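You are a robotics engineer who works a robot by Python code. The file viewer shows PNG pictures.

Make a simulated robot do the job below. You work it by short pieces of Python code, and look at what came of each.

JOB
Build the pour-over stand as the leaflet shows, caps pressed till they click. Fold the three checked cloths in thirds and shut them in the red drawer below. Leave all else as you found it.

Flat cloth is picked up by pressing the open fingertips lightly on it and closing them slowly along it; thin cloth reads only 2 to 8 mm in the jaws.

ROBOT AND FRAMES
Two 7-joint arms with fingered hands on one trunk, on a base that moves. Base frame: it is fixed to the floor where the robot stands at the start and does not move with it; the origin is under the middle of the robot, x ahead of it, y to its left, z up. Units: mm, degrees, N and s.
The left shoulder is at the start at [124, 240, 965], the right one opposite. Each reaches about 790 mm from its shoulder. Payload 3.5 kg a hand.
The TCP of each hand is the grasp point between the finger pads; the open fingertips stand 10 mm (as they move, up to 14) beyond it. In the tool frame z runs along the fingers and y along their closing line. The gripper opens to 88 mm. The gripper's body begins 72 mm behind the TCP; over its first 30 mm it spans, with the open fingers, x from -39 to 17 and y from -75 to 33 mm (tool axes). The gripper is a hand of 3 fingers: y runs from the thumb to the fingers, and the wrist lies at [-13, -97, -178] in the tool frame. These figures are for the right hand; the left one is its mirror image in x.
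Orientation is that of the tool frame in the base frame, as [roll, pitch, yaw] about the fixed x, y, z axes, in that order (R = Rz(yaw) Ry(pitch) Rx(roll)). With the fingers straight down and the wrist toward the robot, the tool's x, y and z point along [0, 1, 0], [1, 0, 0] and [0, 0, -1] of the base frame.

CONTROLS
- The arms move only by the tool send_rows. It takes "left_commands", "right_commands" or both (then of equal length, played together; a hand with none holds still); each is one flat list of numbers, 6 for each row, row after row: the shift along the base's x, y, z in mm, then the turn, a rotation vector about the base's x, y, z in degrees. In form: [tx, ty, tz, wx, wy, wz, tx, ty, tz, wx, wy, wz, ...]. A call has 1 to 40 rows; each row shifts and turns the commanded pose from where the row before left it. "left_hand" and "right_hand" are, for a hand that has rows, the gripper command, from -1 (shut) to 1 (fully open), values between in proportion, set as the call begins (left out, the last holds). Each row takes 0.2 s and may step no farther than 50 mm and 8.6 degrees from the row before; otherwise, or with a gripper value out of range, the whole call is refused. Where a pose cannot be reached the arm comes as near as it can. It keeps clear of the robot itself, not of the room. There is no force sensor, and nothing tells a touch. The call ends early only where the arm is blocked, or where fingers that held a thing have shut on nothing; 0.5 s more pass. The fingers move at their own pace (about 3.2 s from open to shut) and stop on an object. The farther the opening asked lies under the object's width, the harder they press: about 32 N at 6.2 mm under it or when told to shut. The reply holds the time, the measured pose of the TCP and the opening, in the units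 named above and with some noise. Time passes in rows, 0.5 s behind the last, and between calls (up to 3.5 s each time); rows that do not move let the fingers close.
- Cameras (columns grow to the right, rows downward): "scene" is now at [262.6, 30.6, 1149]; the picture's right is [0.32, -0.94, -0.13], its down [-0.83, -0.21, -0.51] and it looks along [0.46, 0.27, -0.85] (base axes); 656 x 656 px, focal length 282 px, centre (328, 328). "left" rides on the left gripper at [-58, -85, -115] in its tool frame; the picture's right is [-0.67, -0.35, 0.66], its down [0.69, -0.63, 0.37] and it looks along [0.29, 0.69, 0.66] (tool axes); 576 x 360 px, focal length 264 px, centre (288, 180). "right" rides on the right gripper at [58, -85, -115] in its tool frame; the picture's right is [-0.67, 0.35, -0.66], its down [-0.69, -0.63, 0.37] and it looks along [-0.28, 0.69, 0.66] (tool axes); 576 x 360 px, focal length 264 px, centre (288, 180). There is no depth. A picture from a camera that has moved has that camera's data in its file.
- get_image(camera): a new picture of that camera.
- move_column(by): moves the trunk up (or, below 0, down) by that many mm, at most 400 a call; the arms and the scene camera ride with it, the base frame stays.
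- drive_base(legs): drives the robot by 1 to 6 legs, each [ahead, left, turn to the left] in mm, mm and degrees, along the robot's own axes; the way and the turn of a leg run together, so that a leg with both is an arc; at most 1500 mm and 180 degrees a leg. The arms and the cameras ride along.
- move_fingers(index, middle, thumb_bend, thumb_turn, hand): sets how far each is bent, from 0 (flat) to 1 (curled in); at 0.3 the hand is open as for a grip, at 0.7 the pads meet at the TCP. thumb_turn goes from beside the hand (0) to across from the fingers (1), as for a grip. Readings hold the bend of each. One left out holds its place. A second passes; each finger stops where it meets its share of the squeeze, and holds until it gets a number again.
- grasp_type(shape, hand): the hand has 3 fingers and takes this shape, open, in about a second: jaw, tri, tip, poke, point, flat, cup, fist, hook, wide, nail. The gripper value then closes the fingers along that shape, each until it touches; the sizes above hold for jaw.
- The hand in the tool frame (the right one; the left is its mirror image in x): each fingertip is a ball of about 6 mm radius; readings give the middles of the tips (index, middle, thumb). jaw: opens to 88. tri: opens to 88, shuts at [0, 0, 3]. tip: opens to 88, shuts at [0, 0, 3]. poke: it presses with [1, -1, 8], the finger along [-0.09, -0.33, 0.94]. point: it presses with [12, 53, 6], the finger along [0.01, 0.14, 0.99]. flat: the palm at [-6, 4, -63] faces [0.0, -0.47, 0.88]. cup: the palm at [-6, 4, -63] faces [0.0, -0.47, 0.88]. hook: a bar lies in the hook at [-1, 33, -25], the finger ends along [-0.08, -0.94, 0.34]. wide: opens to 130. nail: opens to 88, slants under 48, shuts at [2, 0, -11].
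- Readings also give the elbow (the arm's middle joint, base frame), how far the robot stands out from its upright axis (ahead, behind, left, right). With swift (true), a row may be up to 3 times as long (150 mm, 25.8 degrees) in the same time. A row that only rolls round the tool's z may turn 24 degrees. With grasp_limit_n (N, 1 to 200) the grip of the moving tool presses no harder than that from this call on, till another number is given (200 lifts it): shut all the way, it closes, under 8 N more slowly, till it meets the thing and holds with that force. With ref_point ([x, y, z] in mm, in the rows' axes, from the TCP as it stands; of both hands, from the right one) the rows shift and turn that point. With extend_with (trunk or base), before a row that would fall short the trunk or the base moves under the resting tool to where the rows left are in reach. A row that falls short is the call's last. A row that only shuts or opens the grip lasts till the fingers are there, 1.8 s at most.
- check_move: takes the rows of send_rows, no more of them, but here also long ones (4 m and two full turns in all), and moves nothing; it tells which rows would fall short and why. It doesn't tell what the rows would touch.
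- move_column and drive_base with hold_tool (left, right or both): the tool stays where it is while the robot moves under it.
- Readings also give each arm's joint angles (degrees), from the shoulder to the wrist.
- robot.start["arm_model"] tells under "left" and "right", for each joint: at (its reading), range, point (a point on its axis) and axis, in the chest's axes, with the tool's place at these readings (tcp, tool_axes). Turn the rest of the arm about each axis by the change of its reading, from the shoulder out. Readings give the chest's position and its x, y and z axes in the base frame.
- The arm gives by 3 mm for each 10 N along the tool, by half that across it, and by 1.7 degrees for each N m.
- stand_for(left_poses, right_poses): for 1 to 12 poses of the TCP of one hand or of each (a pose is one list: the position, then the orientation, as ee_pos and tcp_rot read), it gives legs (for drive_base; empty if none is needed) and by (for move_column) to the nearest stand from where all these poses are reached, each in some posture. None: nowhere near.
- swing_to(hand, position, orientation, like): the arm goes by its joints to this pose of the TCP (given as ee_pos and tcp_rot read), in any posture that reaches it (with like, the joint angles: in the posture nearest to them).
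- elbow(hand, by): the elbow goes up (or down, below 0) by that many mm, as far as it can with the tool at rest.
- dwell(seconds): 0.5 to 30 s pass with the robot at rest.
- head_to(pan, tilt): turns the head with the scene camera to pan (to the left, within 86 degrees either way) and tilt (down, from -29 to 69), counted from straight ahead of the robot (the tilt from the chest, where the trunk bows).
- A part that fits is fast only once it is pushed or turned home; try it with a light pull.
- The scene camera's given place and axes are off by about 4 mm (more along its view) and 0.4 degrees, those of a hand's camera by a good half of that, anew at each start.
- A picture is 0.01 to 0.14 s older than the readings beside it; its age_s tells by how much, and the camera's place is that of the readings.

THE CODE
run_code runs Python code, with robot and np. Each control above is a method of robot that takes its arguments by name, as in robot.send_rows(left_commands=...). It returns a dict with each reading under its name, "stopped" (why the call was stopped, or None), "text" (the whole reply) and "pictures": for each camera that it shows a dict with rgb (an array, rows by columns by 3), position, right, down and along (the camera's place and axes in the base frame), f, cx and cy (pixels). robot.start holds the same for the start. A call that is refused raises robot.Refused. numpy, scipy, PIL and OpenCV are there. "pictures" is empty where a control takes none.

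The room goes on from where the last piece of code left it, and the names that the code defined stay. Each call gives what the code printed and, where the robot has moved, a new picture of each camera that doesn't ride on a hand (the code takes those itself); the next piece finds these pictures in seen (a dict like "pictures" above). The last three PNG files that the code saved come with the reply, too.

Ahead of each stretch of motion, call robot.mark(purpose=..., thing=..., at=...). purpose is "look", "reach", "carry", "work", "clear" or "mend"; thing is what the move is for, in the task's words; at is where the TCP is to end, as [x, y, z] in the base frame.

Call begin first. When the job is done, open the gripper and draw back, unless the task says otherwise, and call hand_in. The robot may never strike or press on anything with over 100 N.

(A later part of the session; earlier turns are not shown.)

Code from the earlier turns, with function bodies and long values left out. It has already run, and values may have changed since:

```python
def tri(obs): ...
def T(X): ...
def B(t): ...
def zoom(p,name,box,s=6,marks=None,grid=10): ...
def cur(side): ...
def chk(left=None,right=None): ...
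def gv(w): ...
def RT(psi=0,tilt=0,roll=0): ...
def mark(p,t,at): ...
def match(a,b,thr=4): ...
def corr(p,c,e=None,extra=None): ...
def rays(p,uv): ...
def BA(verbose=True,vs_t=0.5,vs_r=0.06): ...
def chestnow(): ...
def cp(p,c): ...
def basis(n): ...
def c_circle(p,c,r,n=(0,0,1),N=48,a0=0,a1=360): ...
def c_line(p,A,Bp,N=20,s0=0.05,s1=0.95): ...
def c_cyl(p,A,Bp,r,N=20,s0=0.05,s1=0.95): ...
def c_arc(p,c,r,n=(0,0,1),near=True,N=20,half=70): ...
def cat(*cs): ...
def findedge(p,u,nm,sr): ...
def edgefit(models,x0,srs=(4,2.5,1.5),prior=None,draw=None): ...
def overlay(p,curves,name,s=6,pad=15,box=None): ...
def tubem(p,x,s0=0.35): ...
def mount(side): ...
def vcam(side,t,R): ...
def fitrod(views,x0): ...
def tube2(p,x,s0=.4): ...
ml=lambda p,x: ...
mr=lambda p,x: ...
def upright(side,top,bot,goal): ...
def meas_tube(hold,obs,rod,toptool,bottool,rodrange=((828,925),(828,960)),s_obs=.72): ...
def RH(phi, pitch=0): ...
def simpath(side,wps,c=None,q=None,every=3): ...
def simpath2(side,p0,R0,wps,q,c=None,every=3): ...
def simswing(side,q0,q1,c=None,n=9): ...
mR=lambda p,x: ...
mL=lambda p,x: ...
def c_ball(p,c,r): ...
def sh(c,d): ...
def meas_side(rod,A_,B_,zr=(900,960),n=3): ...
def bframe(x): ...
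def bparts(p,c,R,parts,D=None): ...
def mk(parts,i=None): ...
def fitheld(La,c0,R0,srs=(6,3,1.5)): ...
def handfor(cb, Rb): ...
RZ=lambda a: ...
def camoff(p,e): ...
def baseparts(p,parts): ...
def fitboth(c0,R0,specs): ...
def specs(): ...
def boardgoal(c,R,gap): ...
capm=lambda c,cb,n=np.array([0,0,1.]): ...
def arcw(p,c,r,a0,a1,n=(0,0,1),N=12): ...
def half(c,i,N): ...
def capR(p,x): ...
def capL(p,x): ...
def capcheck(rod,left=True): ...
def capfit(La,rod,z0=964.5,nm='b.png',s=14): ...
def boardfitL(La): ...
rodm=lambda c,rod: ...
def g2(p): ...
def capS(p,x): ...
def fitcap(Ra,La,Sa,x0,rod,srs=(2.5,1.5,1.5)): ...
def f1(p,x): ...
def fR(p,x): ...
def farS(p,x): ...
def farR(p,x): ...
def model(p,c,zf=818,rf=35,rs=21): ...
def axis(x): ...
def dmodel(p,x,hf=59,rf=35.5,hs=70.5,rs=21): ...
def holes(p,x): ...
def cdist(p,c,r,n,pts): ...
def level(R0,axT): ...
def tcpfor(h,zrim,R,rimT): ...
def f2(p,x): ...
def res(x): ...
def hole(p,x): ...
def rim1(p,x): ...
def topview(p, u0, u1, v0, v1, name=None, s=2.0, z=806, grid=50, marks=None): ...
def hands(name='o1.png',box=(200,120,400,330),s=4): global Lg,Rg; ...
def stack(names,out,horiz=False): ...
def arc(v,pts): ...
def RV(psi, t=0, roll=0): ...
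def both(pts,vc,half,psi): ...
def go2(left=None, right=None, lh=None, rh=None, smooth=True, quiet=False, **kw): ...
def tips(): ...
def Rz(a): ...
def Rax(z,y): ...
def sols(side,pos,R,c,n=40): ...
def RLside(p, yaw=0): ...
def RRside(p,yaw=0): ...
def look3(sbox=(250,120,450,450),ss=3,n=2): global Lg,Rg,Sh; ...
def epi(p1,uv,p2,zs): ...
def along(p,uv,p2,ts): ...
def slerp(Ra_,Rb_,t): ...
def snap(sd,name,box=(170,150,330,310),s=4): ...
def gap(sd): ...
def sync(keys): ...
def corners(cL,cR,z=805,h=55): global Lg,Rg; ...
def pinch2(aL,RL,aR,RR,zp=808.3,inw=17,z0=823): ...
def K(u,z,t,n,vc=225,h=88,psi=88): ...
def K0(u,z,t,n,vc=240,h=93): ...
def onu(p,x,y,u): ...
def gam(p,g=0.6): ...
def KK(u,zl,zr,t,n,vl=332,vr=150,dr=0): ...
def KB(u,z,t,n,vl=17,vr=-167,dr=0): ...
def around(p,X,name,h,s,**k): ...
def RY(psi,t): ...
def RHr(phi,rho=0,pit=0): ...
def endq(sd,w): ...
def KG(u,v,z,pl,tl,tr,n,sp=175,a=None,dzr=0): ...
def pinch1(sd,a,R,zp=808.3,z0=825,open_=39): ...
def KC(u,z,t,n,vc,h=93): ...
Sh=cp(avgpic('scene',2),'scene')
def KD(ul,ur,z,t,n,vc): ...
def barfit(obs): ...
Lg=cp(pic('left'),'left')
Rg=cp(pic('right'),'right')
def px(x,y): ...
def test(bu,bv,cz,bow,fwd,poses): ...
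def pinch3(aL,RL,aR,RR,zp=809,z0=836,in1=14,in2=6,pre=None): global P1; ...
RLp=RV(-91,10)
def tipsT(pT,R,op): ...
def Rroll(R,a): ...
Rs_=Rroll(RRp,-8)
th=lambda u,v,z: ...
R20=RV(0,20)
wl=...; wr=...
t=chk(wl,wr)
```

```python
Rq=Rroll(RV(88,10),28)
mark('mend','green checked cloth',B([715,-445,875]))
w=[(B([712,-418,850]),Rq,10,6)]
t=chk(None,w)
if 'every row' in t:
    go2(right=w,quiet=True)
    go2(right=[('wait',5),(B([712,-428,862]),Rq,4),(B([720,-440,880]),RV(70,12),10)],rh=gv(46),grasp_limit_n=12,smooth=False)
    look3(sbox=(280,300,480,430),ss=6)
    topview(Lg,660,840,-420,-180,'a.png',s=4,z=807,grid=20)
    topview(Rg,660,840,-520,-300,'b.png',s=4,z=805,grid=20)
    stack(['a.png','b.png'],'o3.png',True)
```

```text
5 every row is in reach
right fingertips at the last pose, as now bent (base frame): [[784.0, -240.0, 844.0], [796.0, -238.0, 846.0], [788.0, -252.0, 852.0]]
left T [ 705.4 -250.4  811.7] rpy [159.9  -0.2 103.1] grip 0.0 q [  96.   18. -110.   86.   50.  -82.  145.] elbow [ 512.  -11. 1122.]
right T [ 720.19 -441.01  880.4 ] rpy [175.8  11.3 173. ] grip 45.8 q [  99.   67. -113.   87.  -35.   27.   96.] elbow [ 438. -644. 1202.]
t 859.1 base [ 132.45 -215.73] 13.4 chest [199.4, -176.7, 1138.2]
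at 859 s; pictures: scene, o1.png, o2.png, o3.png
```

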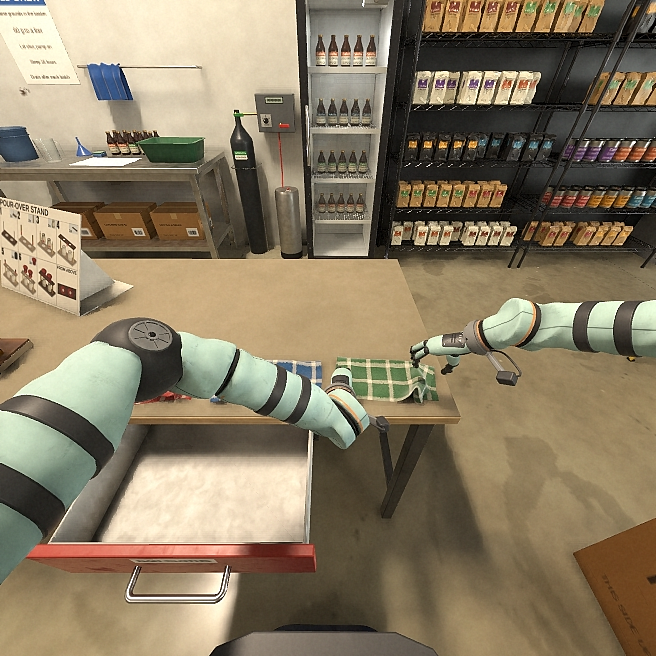

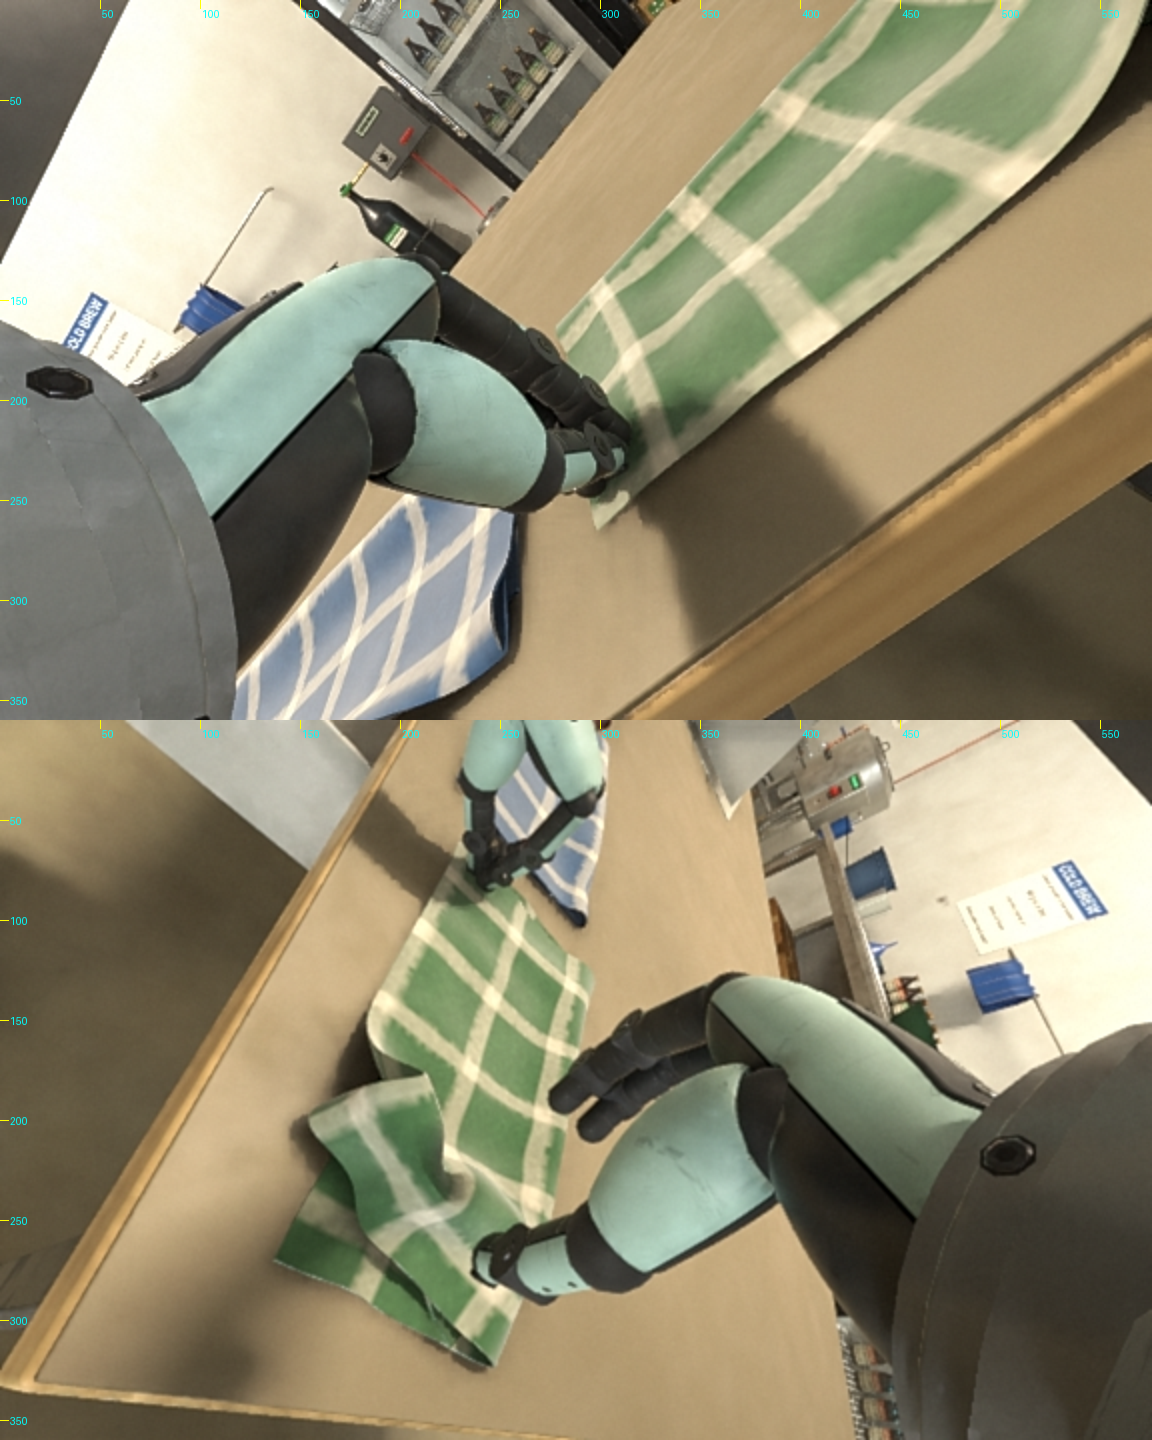

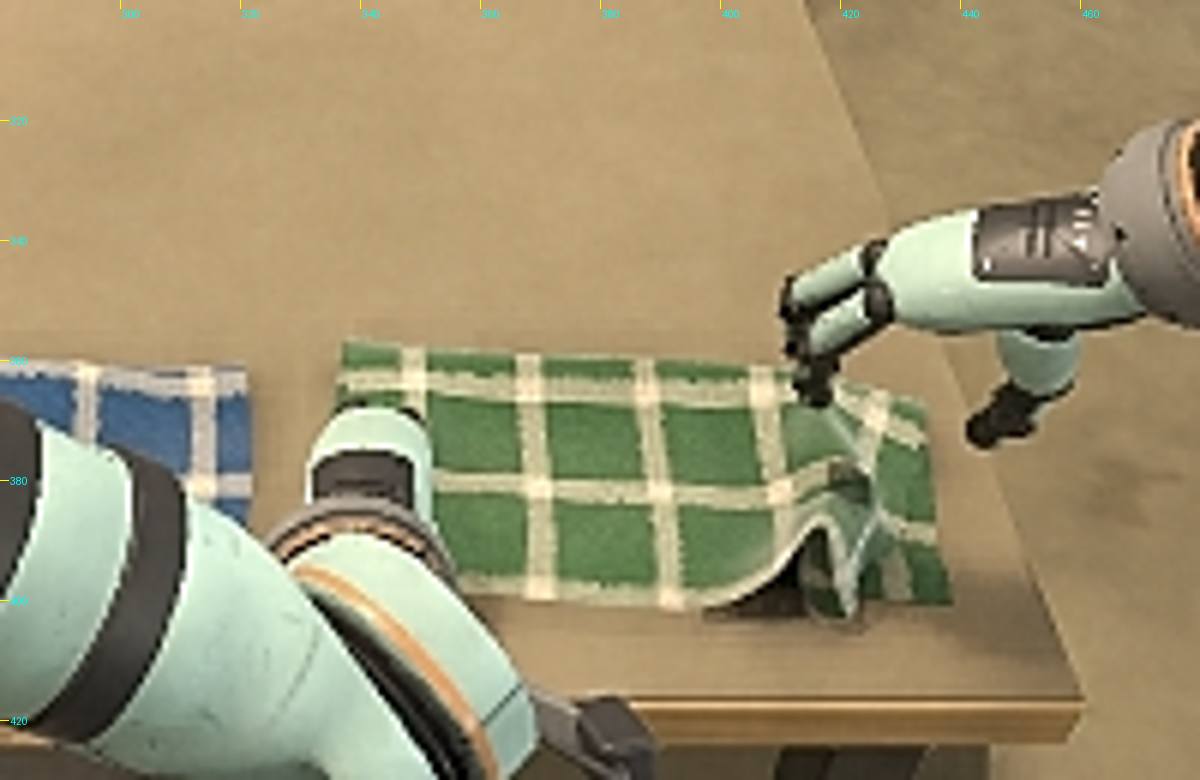

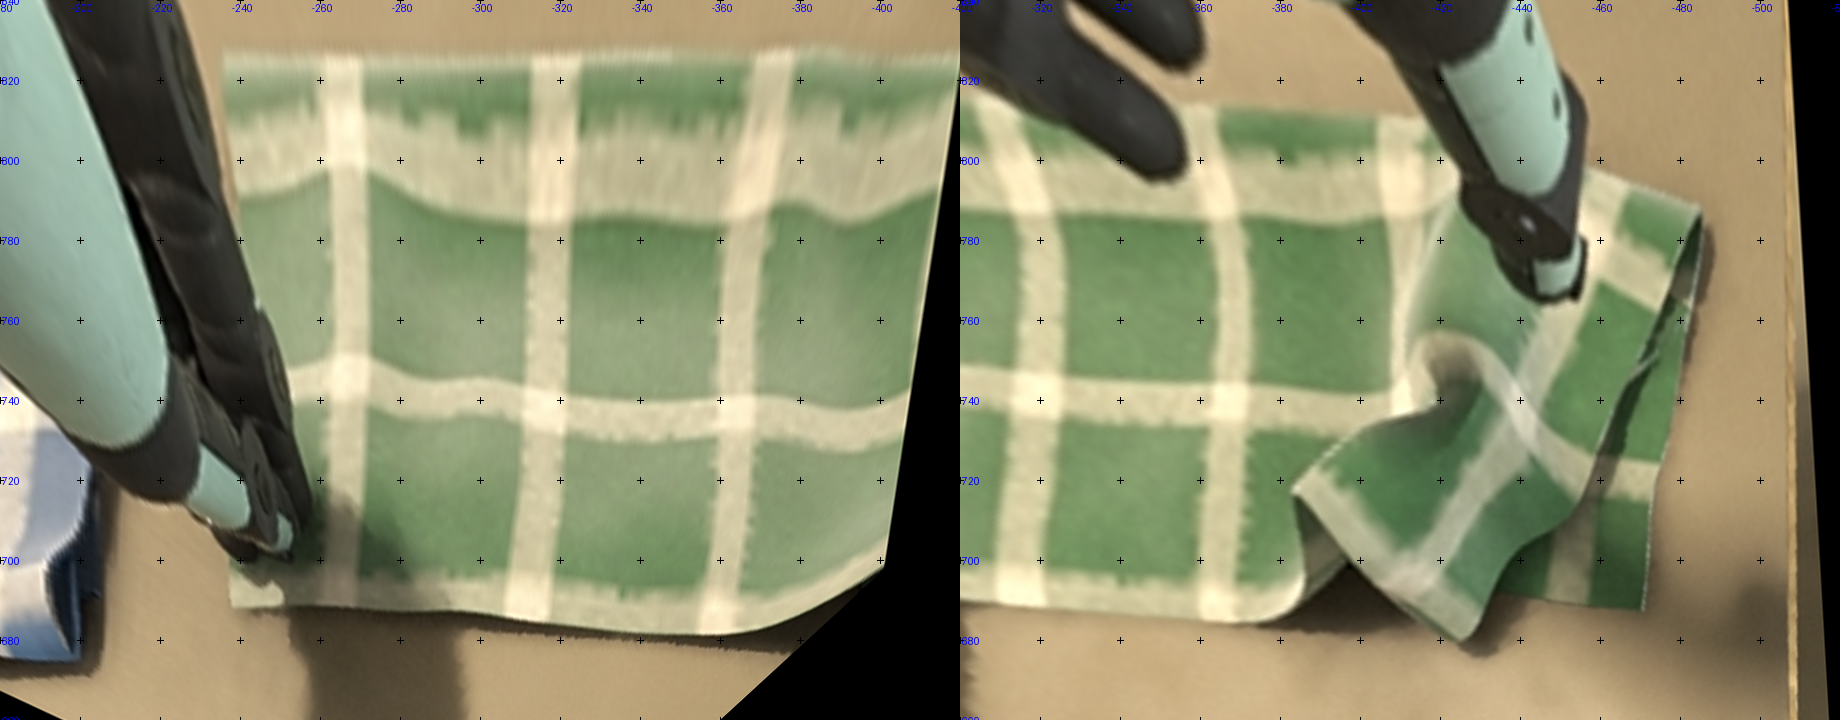

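```python
for a,b in (((280+820/6,300+520/6),(429/2,(1074-720)/2)),((280+850/6,300+617/6),(308/2,(1120-720)/2)),((280+948/6,300+603/6),(274/2,(1262-720)/2))):
    X,e=tri([(Sh,*a),(Rg,*b)]);print(T(X),e)
zoom(Sh,'o1.png',(380,365,445,410),16,grid=10)
Rw=RT(25,40);offw=T(B([0,0,0])+Rw@np.array([0,-41,2]));print(offw,Rw[:,2])
thw=lambda u,v,z:B(np.array([u,v,z])-offw)
w=[(thw(660,-430,870),slerp(cur('right')[1],Rw,.6),20),(thw(668,-408,828),Rw,15),(thw(684,-406,815),Rw,8),(thw(702,-408,813),Rw,6),(thw(700,-492,813),Rw,9),(thw(680,-500,850),Rw,15)]
t=chk(None,w)
```

```text
[ 694.14 -411.24  845.14] [[-0.0, -0.1], [-0.5, -0.1]]
[ 678.88 -426.77  806.72] [[-0.0, -0.1], [-0.4, -0.0]]
[ 691.09 -469.55  797.58] [[0.1, 0.1], [0.6, -0.1]]
[-27.3  -12.73 -27.89] [ 0.51  0.4  -0.77]
29 every row is in reach
right fingertips at the last pose, as now bent (base frame): [[815.0, -294.0, 894.0], [824.0, -306.0, 895.0], [782.0, -326.0, 857.0]]
at 859 s; pictures: scene, o1.png
```

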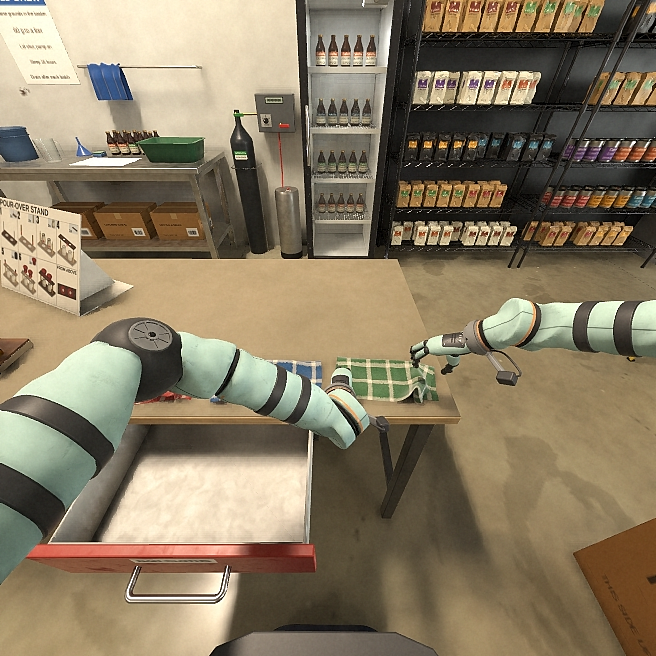

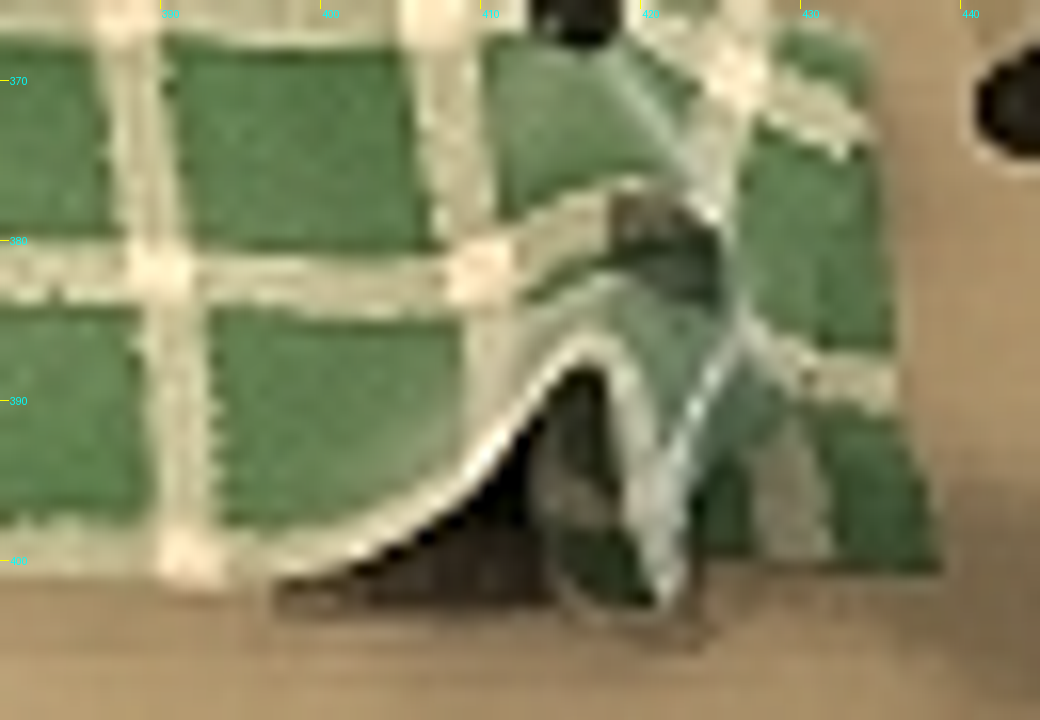

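```python
mark('mend','green checked cloth',thw(698,-490,813))
w=[(thw(662,-425,868),slerp(cur('right')[1],Rw,.6),20),(thw(664,-403,826),Rw,15),(thw(678,-400,812.5),Rw,8),(thw(698,-402,812.5),Rw,6),(thw(696,-492,813),Rw,9),(thw(690,-497,845),Rw,15)]
go2(right=w,rh=gv(70),grasp_limit_n=12)
look3(sbox=(280,300,480,430),ss=6)
topview(Lg,660,840,-420,-180,'a.png',s=4,z=807,grid=20)
topview(Rg,660,840,-520,-300,'b.png',s=4,z=805,grid=20)
stack(['a.png','b.png'],'o3.png',True)
```

```text
left T [ 705.4 -250.4  811.8] rpy [159.9  -0.2 103.1] grip 0.0 q [  96.   18. -110.   86.   50.  -82.  145.] elbow [ 511.  -11. 1122.]
right T [ 717.47 -485.35  873.4 ] rpy [140.2   0.  128.3] grip 72.7 q [ 53.  77. -74. 103. -50. -26. 146.] elbow [ 347. -718. 1097.]
t 865.8 base [ 132.45 -215.73] 13.4 chest [198.8, -177.1, 1138.6]
at 866 s; pictures: scene, o1.png, o2.png, o3.png
```

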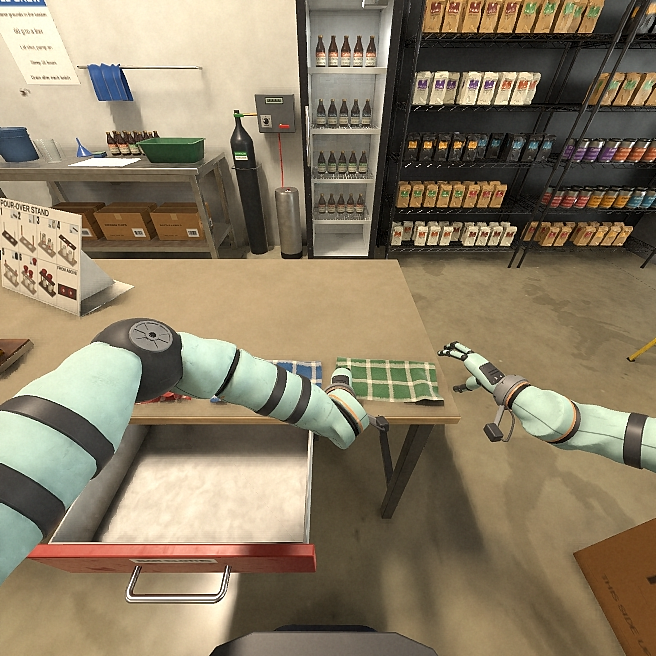

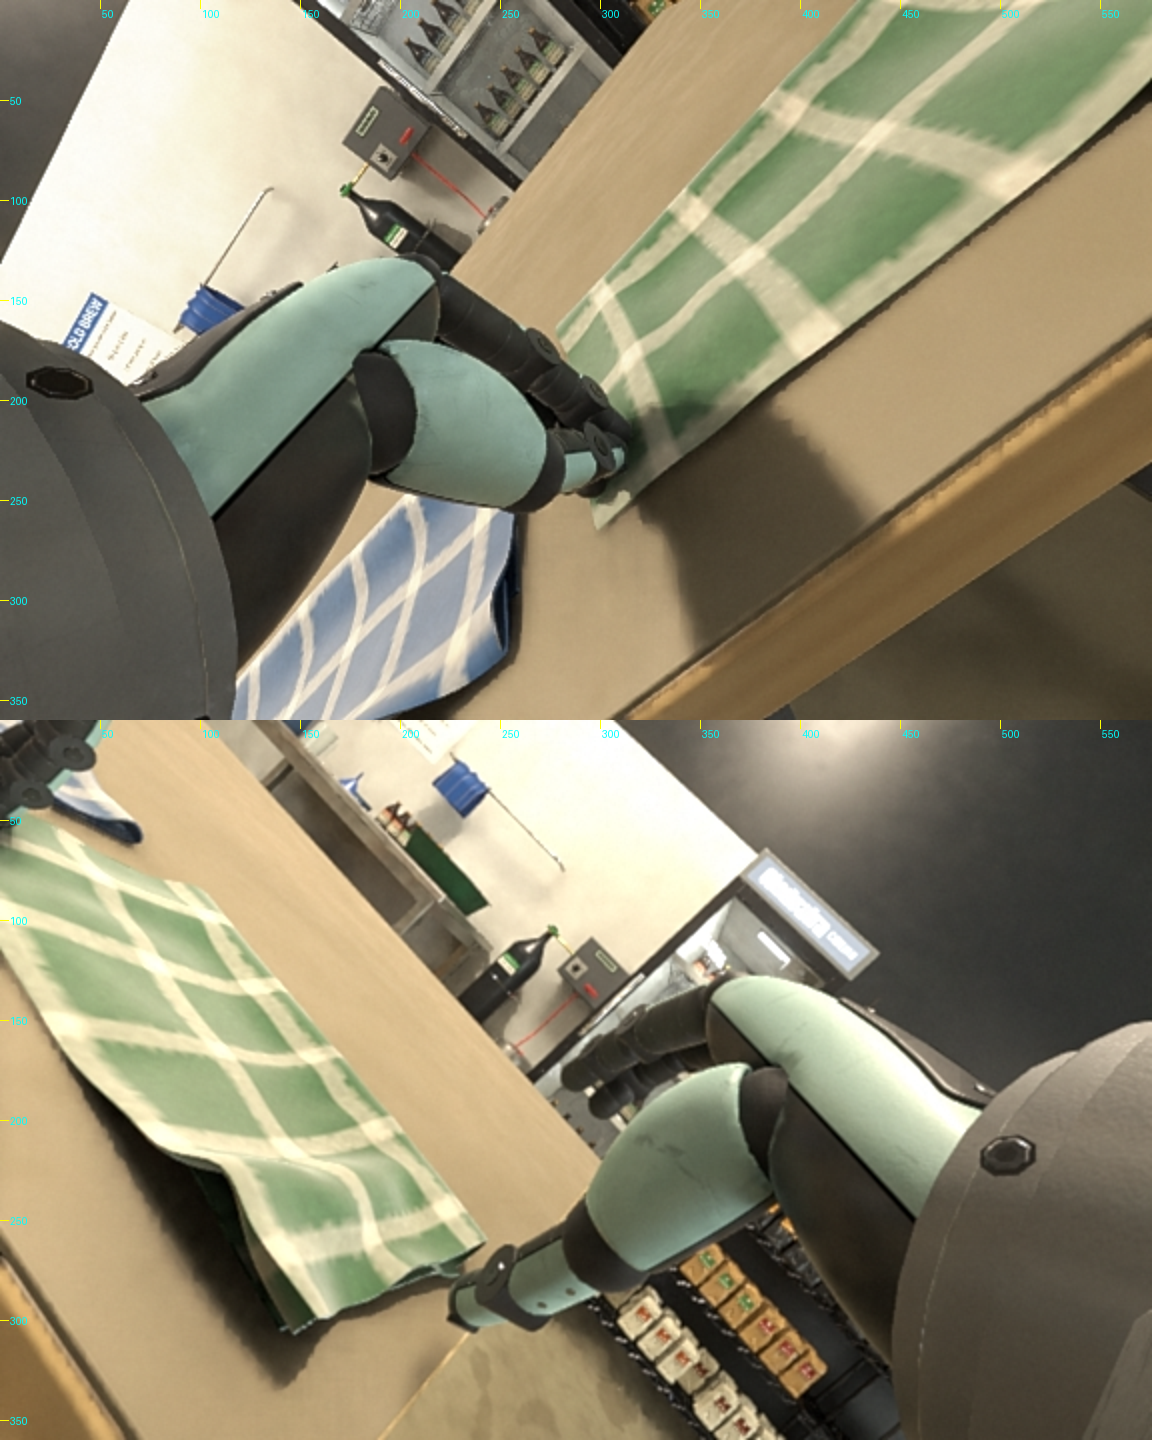

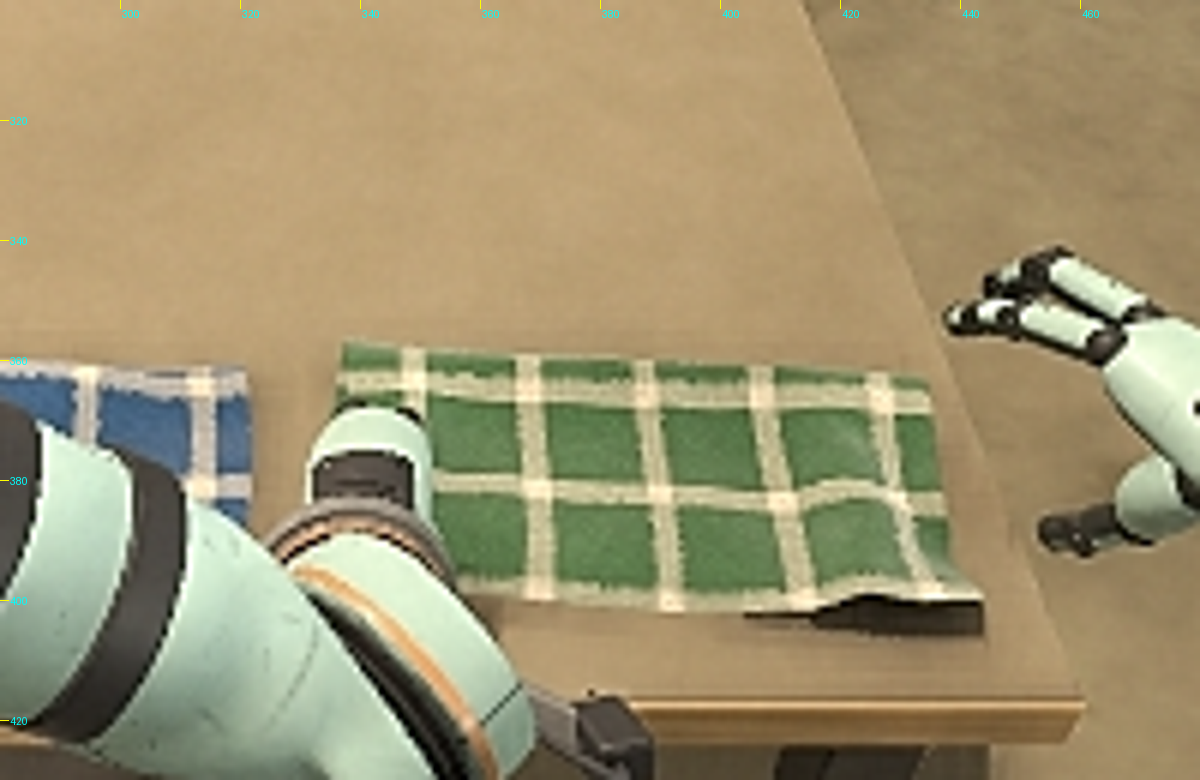

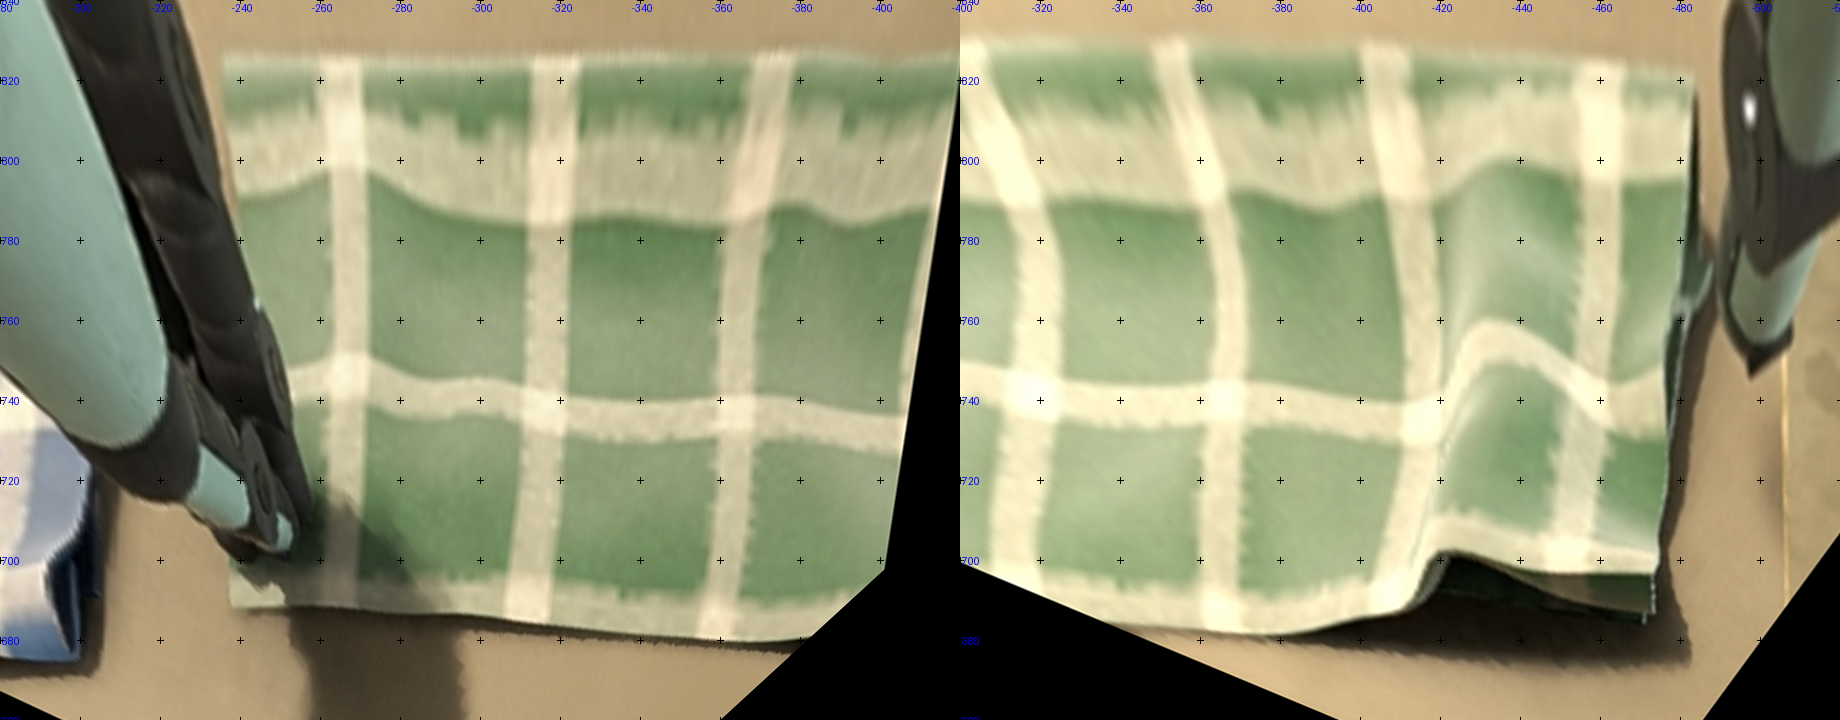

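```python
R32=RV(0,32);offt=T(B([0,0,0])+R32@np.array([0,-34,3.5]));print(offt)
def TH(l,r,n): return (np.array(l)-offt,R32,np.array(r)-offt,R32,n)
mark('reach','green checked cloth',B(np.array([765,-262,808])-offt))
wl,wr=sync([([706,-250,835],R20,[725,-483,878],Rw,2),TH([750,-260,850],[742,-460,856],6),TH([765,-262,832],[750,-453,832],3)])
t=chk(wl,wr)
if 'every row' in t:
    go2(wl,wr,lh=gv(56),rh=gv(56),grasp_limit_n=12,quiet=True);tips()
    mark('carry','green checked cloth',B(np.array([669,-262,808])-offt))
    wl,wr=sync([TH([765,-262,814],[750,-453,814],2),TH([765,-262,807.7],[750,-453,807.7],2),TH([715,-262,807.7],[708,-453,807.7],5)])
    go2(wl,wr)
    for sd in('left','right'): print(T(cur(sd)[0])+offt)
    look3(sbox=(280,330,480,460),ss=6)
    topview(Lg,600,840,-420,-180,'a.png',s=4,z=807,grid=20)
    topview(Rg,600,840,-520,-300,'b.png',s=4,z=805,grid=20)
    stack(['a.png','b.png'],'o3.png',True)
```

```text
[-26.98  -0.   -20.99]
11 every row is in reach
left fingertips at the last pose, as now bent (base frame): [[839.0, -79.0, 852.0], [829.0, -67.0, 849.0], [832.0, -75.0, 851.0]]
right fingertips at the last pose, as now bent (base frame): [[895.0, -251.0, 871.0], [897.0, -265.0, 872.0], [827.0, -272.0, 828.0]]
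left gap 67.8 [[-4.5, 34.4, 4.4], [8.8, 33.8, 2.5], [0.1, -33.7, 3.7]]
right gap 67.3 [[4.6, 33.1, 3.8], [-8.9, 33.5, 3.4], [-0.9, -34.0, 3.8]]
left T [ 742.02 -261.59  830.  ] rpy [148.1  -0.3 103.2] grip 55.2 q [  91.   15. -107.   78.   38.  -87.  146.] elbow [ 506.  -18. 1094.]
right T [ 735.28 -453.35  830.2 ] rpy [148.1   0.  103.2] grip 56.8 q [ 64.  63. -85. 104.   5. -64. 128.] elbow [ 411. -668. 1076.]
t 871.4 base [ 132.45 -215.73] 13.4 chest [198.2, -176.6, 1139.7]
[ 715.04 -261.59  809.01]
[ 708.3  -453.35  809.21]
at 871 s; pictures: scene, o1.png, o2.png, o3.png
```

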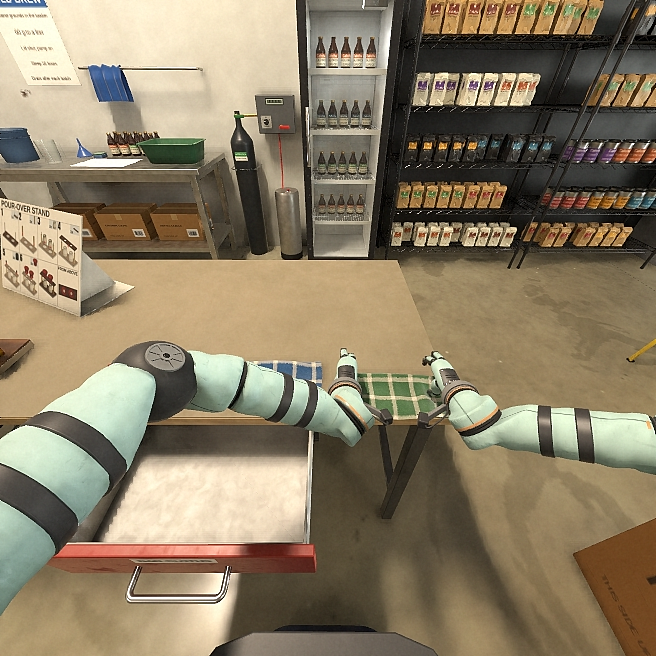

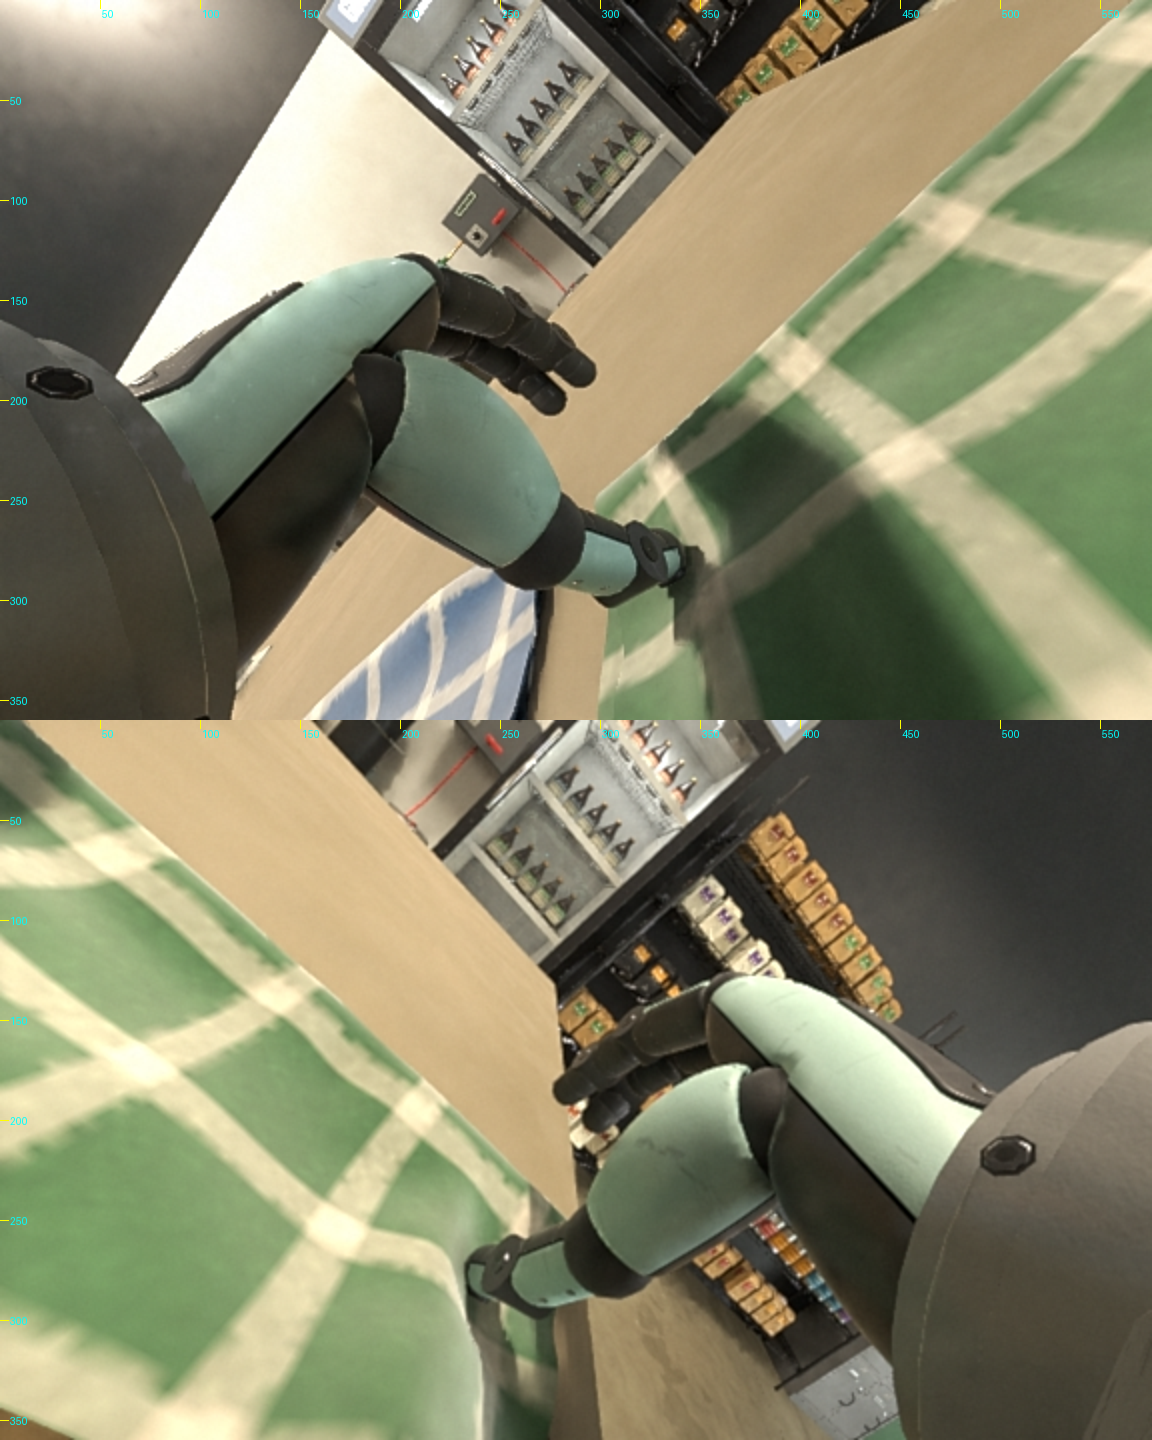

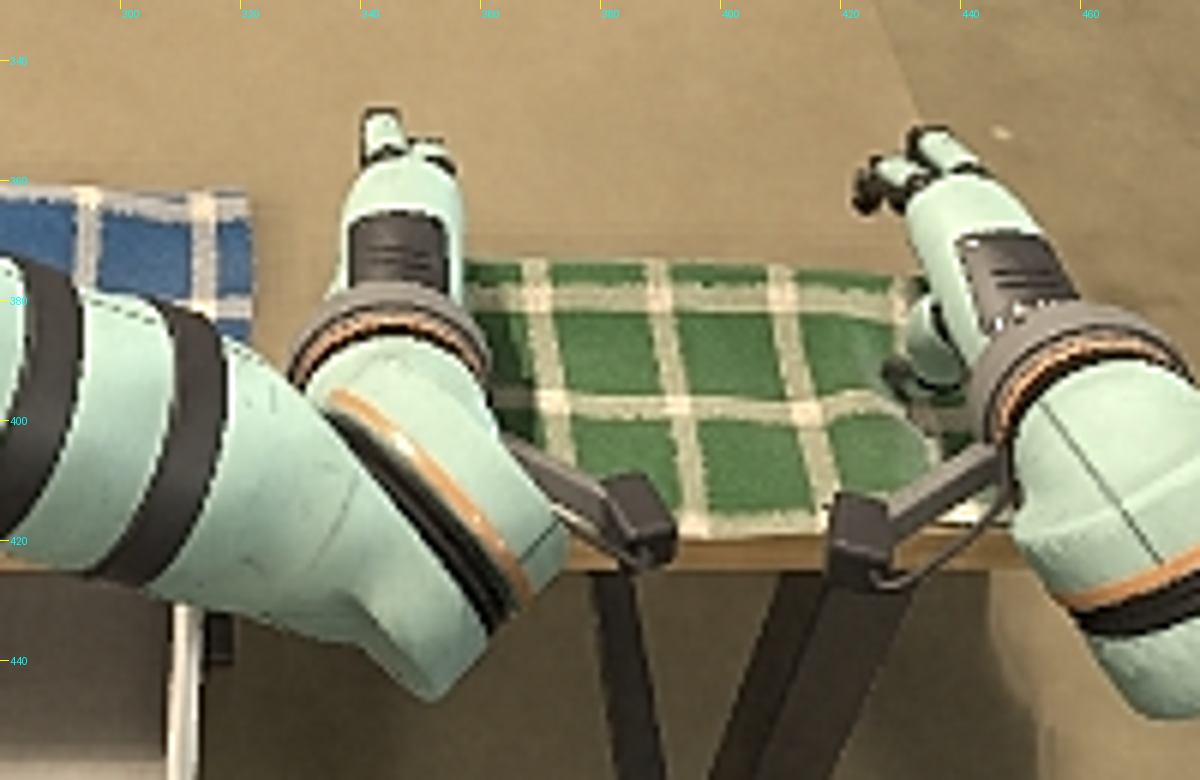

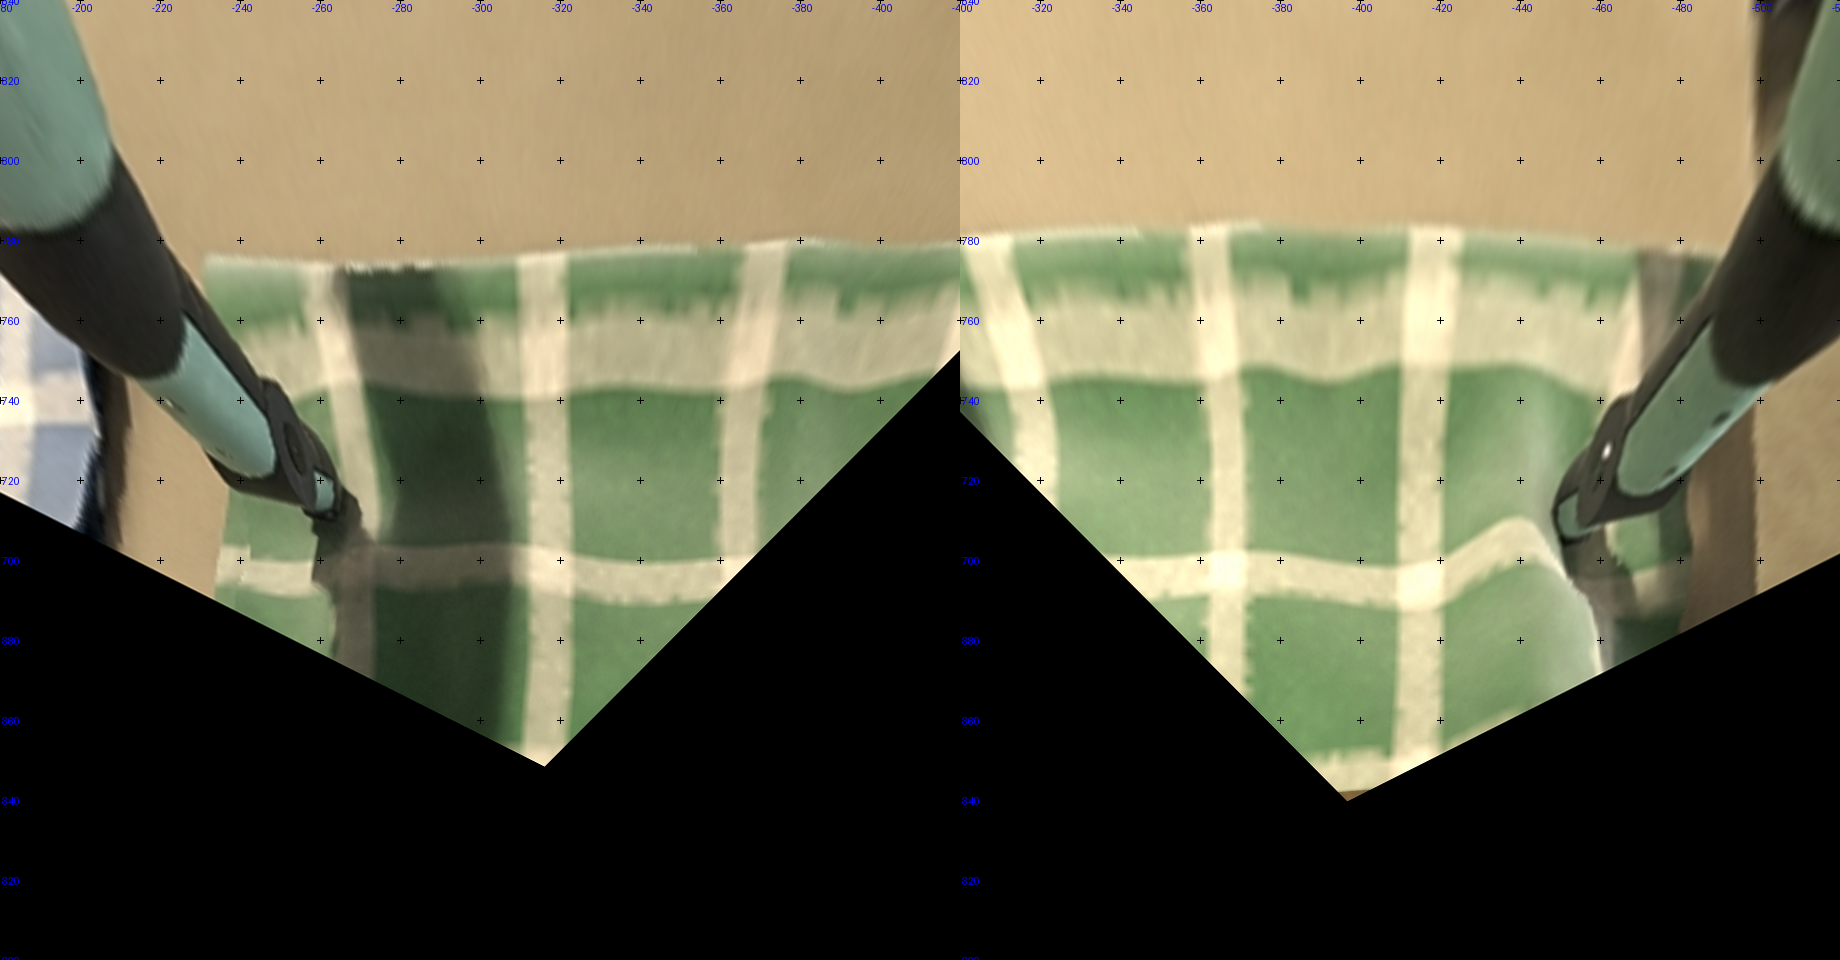

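```python
R48=RV(0,48)
wl,wr=sync([TH([668,-262,807.7],[668,-453,807.7],5)])
go2(wl,wr,quiet=True)
mark('reach','green checked cloth',B([565,-358,822]))
wl,wr=sync([TH([668,-262,838],[668,-453,838],2),([600,-263,858],RV(0,42),[600,-452,858],RV(0,42),4),([565,-264,825],R48,[565,-451,825],R48,3)])
t=chk(wl,wr)
if 'every row' in t:
    go2(wl,wr)
    look3(sbox=(280,350,480,480),ss=6)
    topview(Lg,560,760,-420,-180,'a.png',s=4,z=804,grid=20)
    topview(Rg,560,760,-520,-300,'b.png',s=4,z=804,grid=20)
    stack(['a.png','b.png'],'o3.png',True)
```

```text
9 every row is in reach
left fingertips at the last pose, as now bent (base frame): [[636.0, -129.0, 846.0], [632.0, -115.0, 847.0], [590.0, -136.0, 796.0]]
right fingertips at the last pose, as now bent (base frame): [[676.0, -300.0, 846.0], [679.0, -314.0, 847.0], [633.0, -315.0, 797.0]]
left T [ 564.9  -263.39  825.7 ] rpy [132.   -0.1 103.2] grip 58.0 q [  57.   13.  -93.  102.   12. -134.  149.] elbow [427.  25. 933.]
right T [ 566.03 -451.34  826.1 ] rpy [131.9   0.  103.1] grip 59.1 q [  40.   67.  -88.  128.  -22. -100.  147.] elbow [ 326. -706. 1023.]
t 876.3 base [ 132.45 -215.73] 13.4 chest [197.7, -176.9, 1139.5]
at 876 s; pictures: scene, o1.png, o2.png, o3.png
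```

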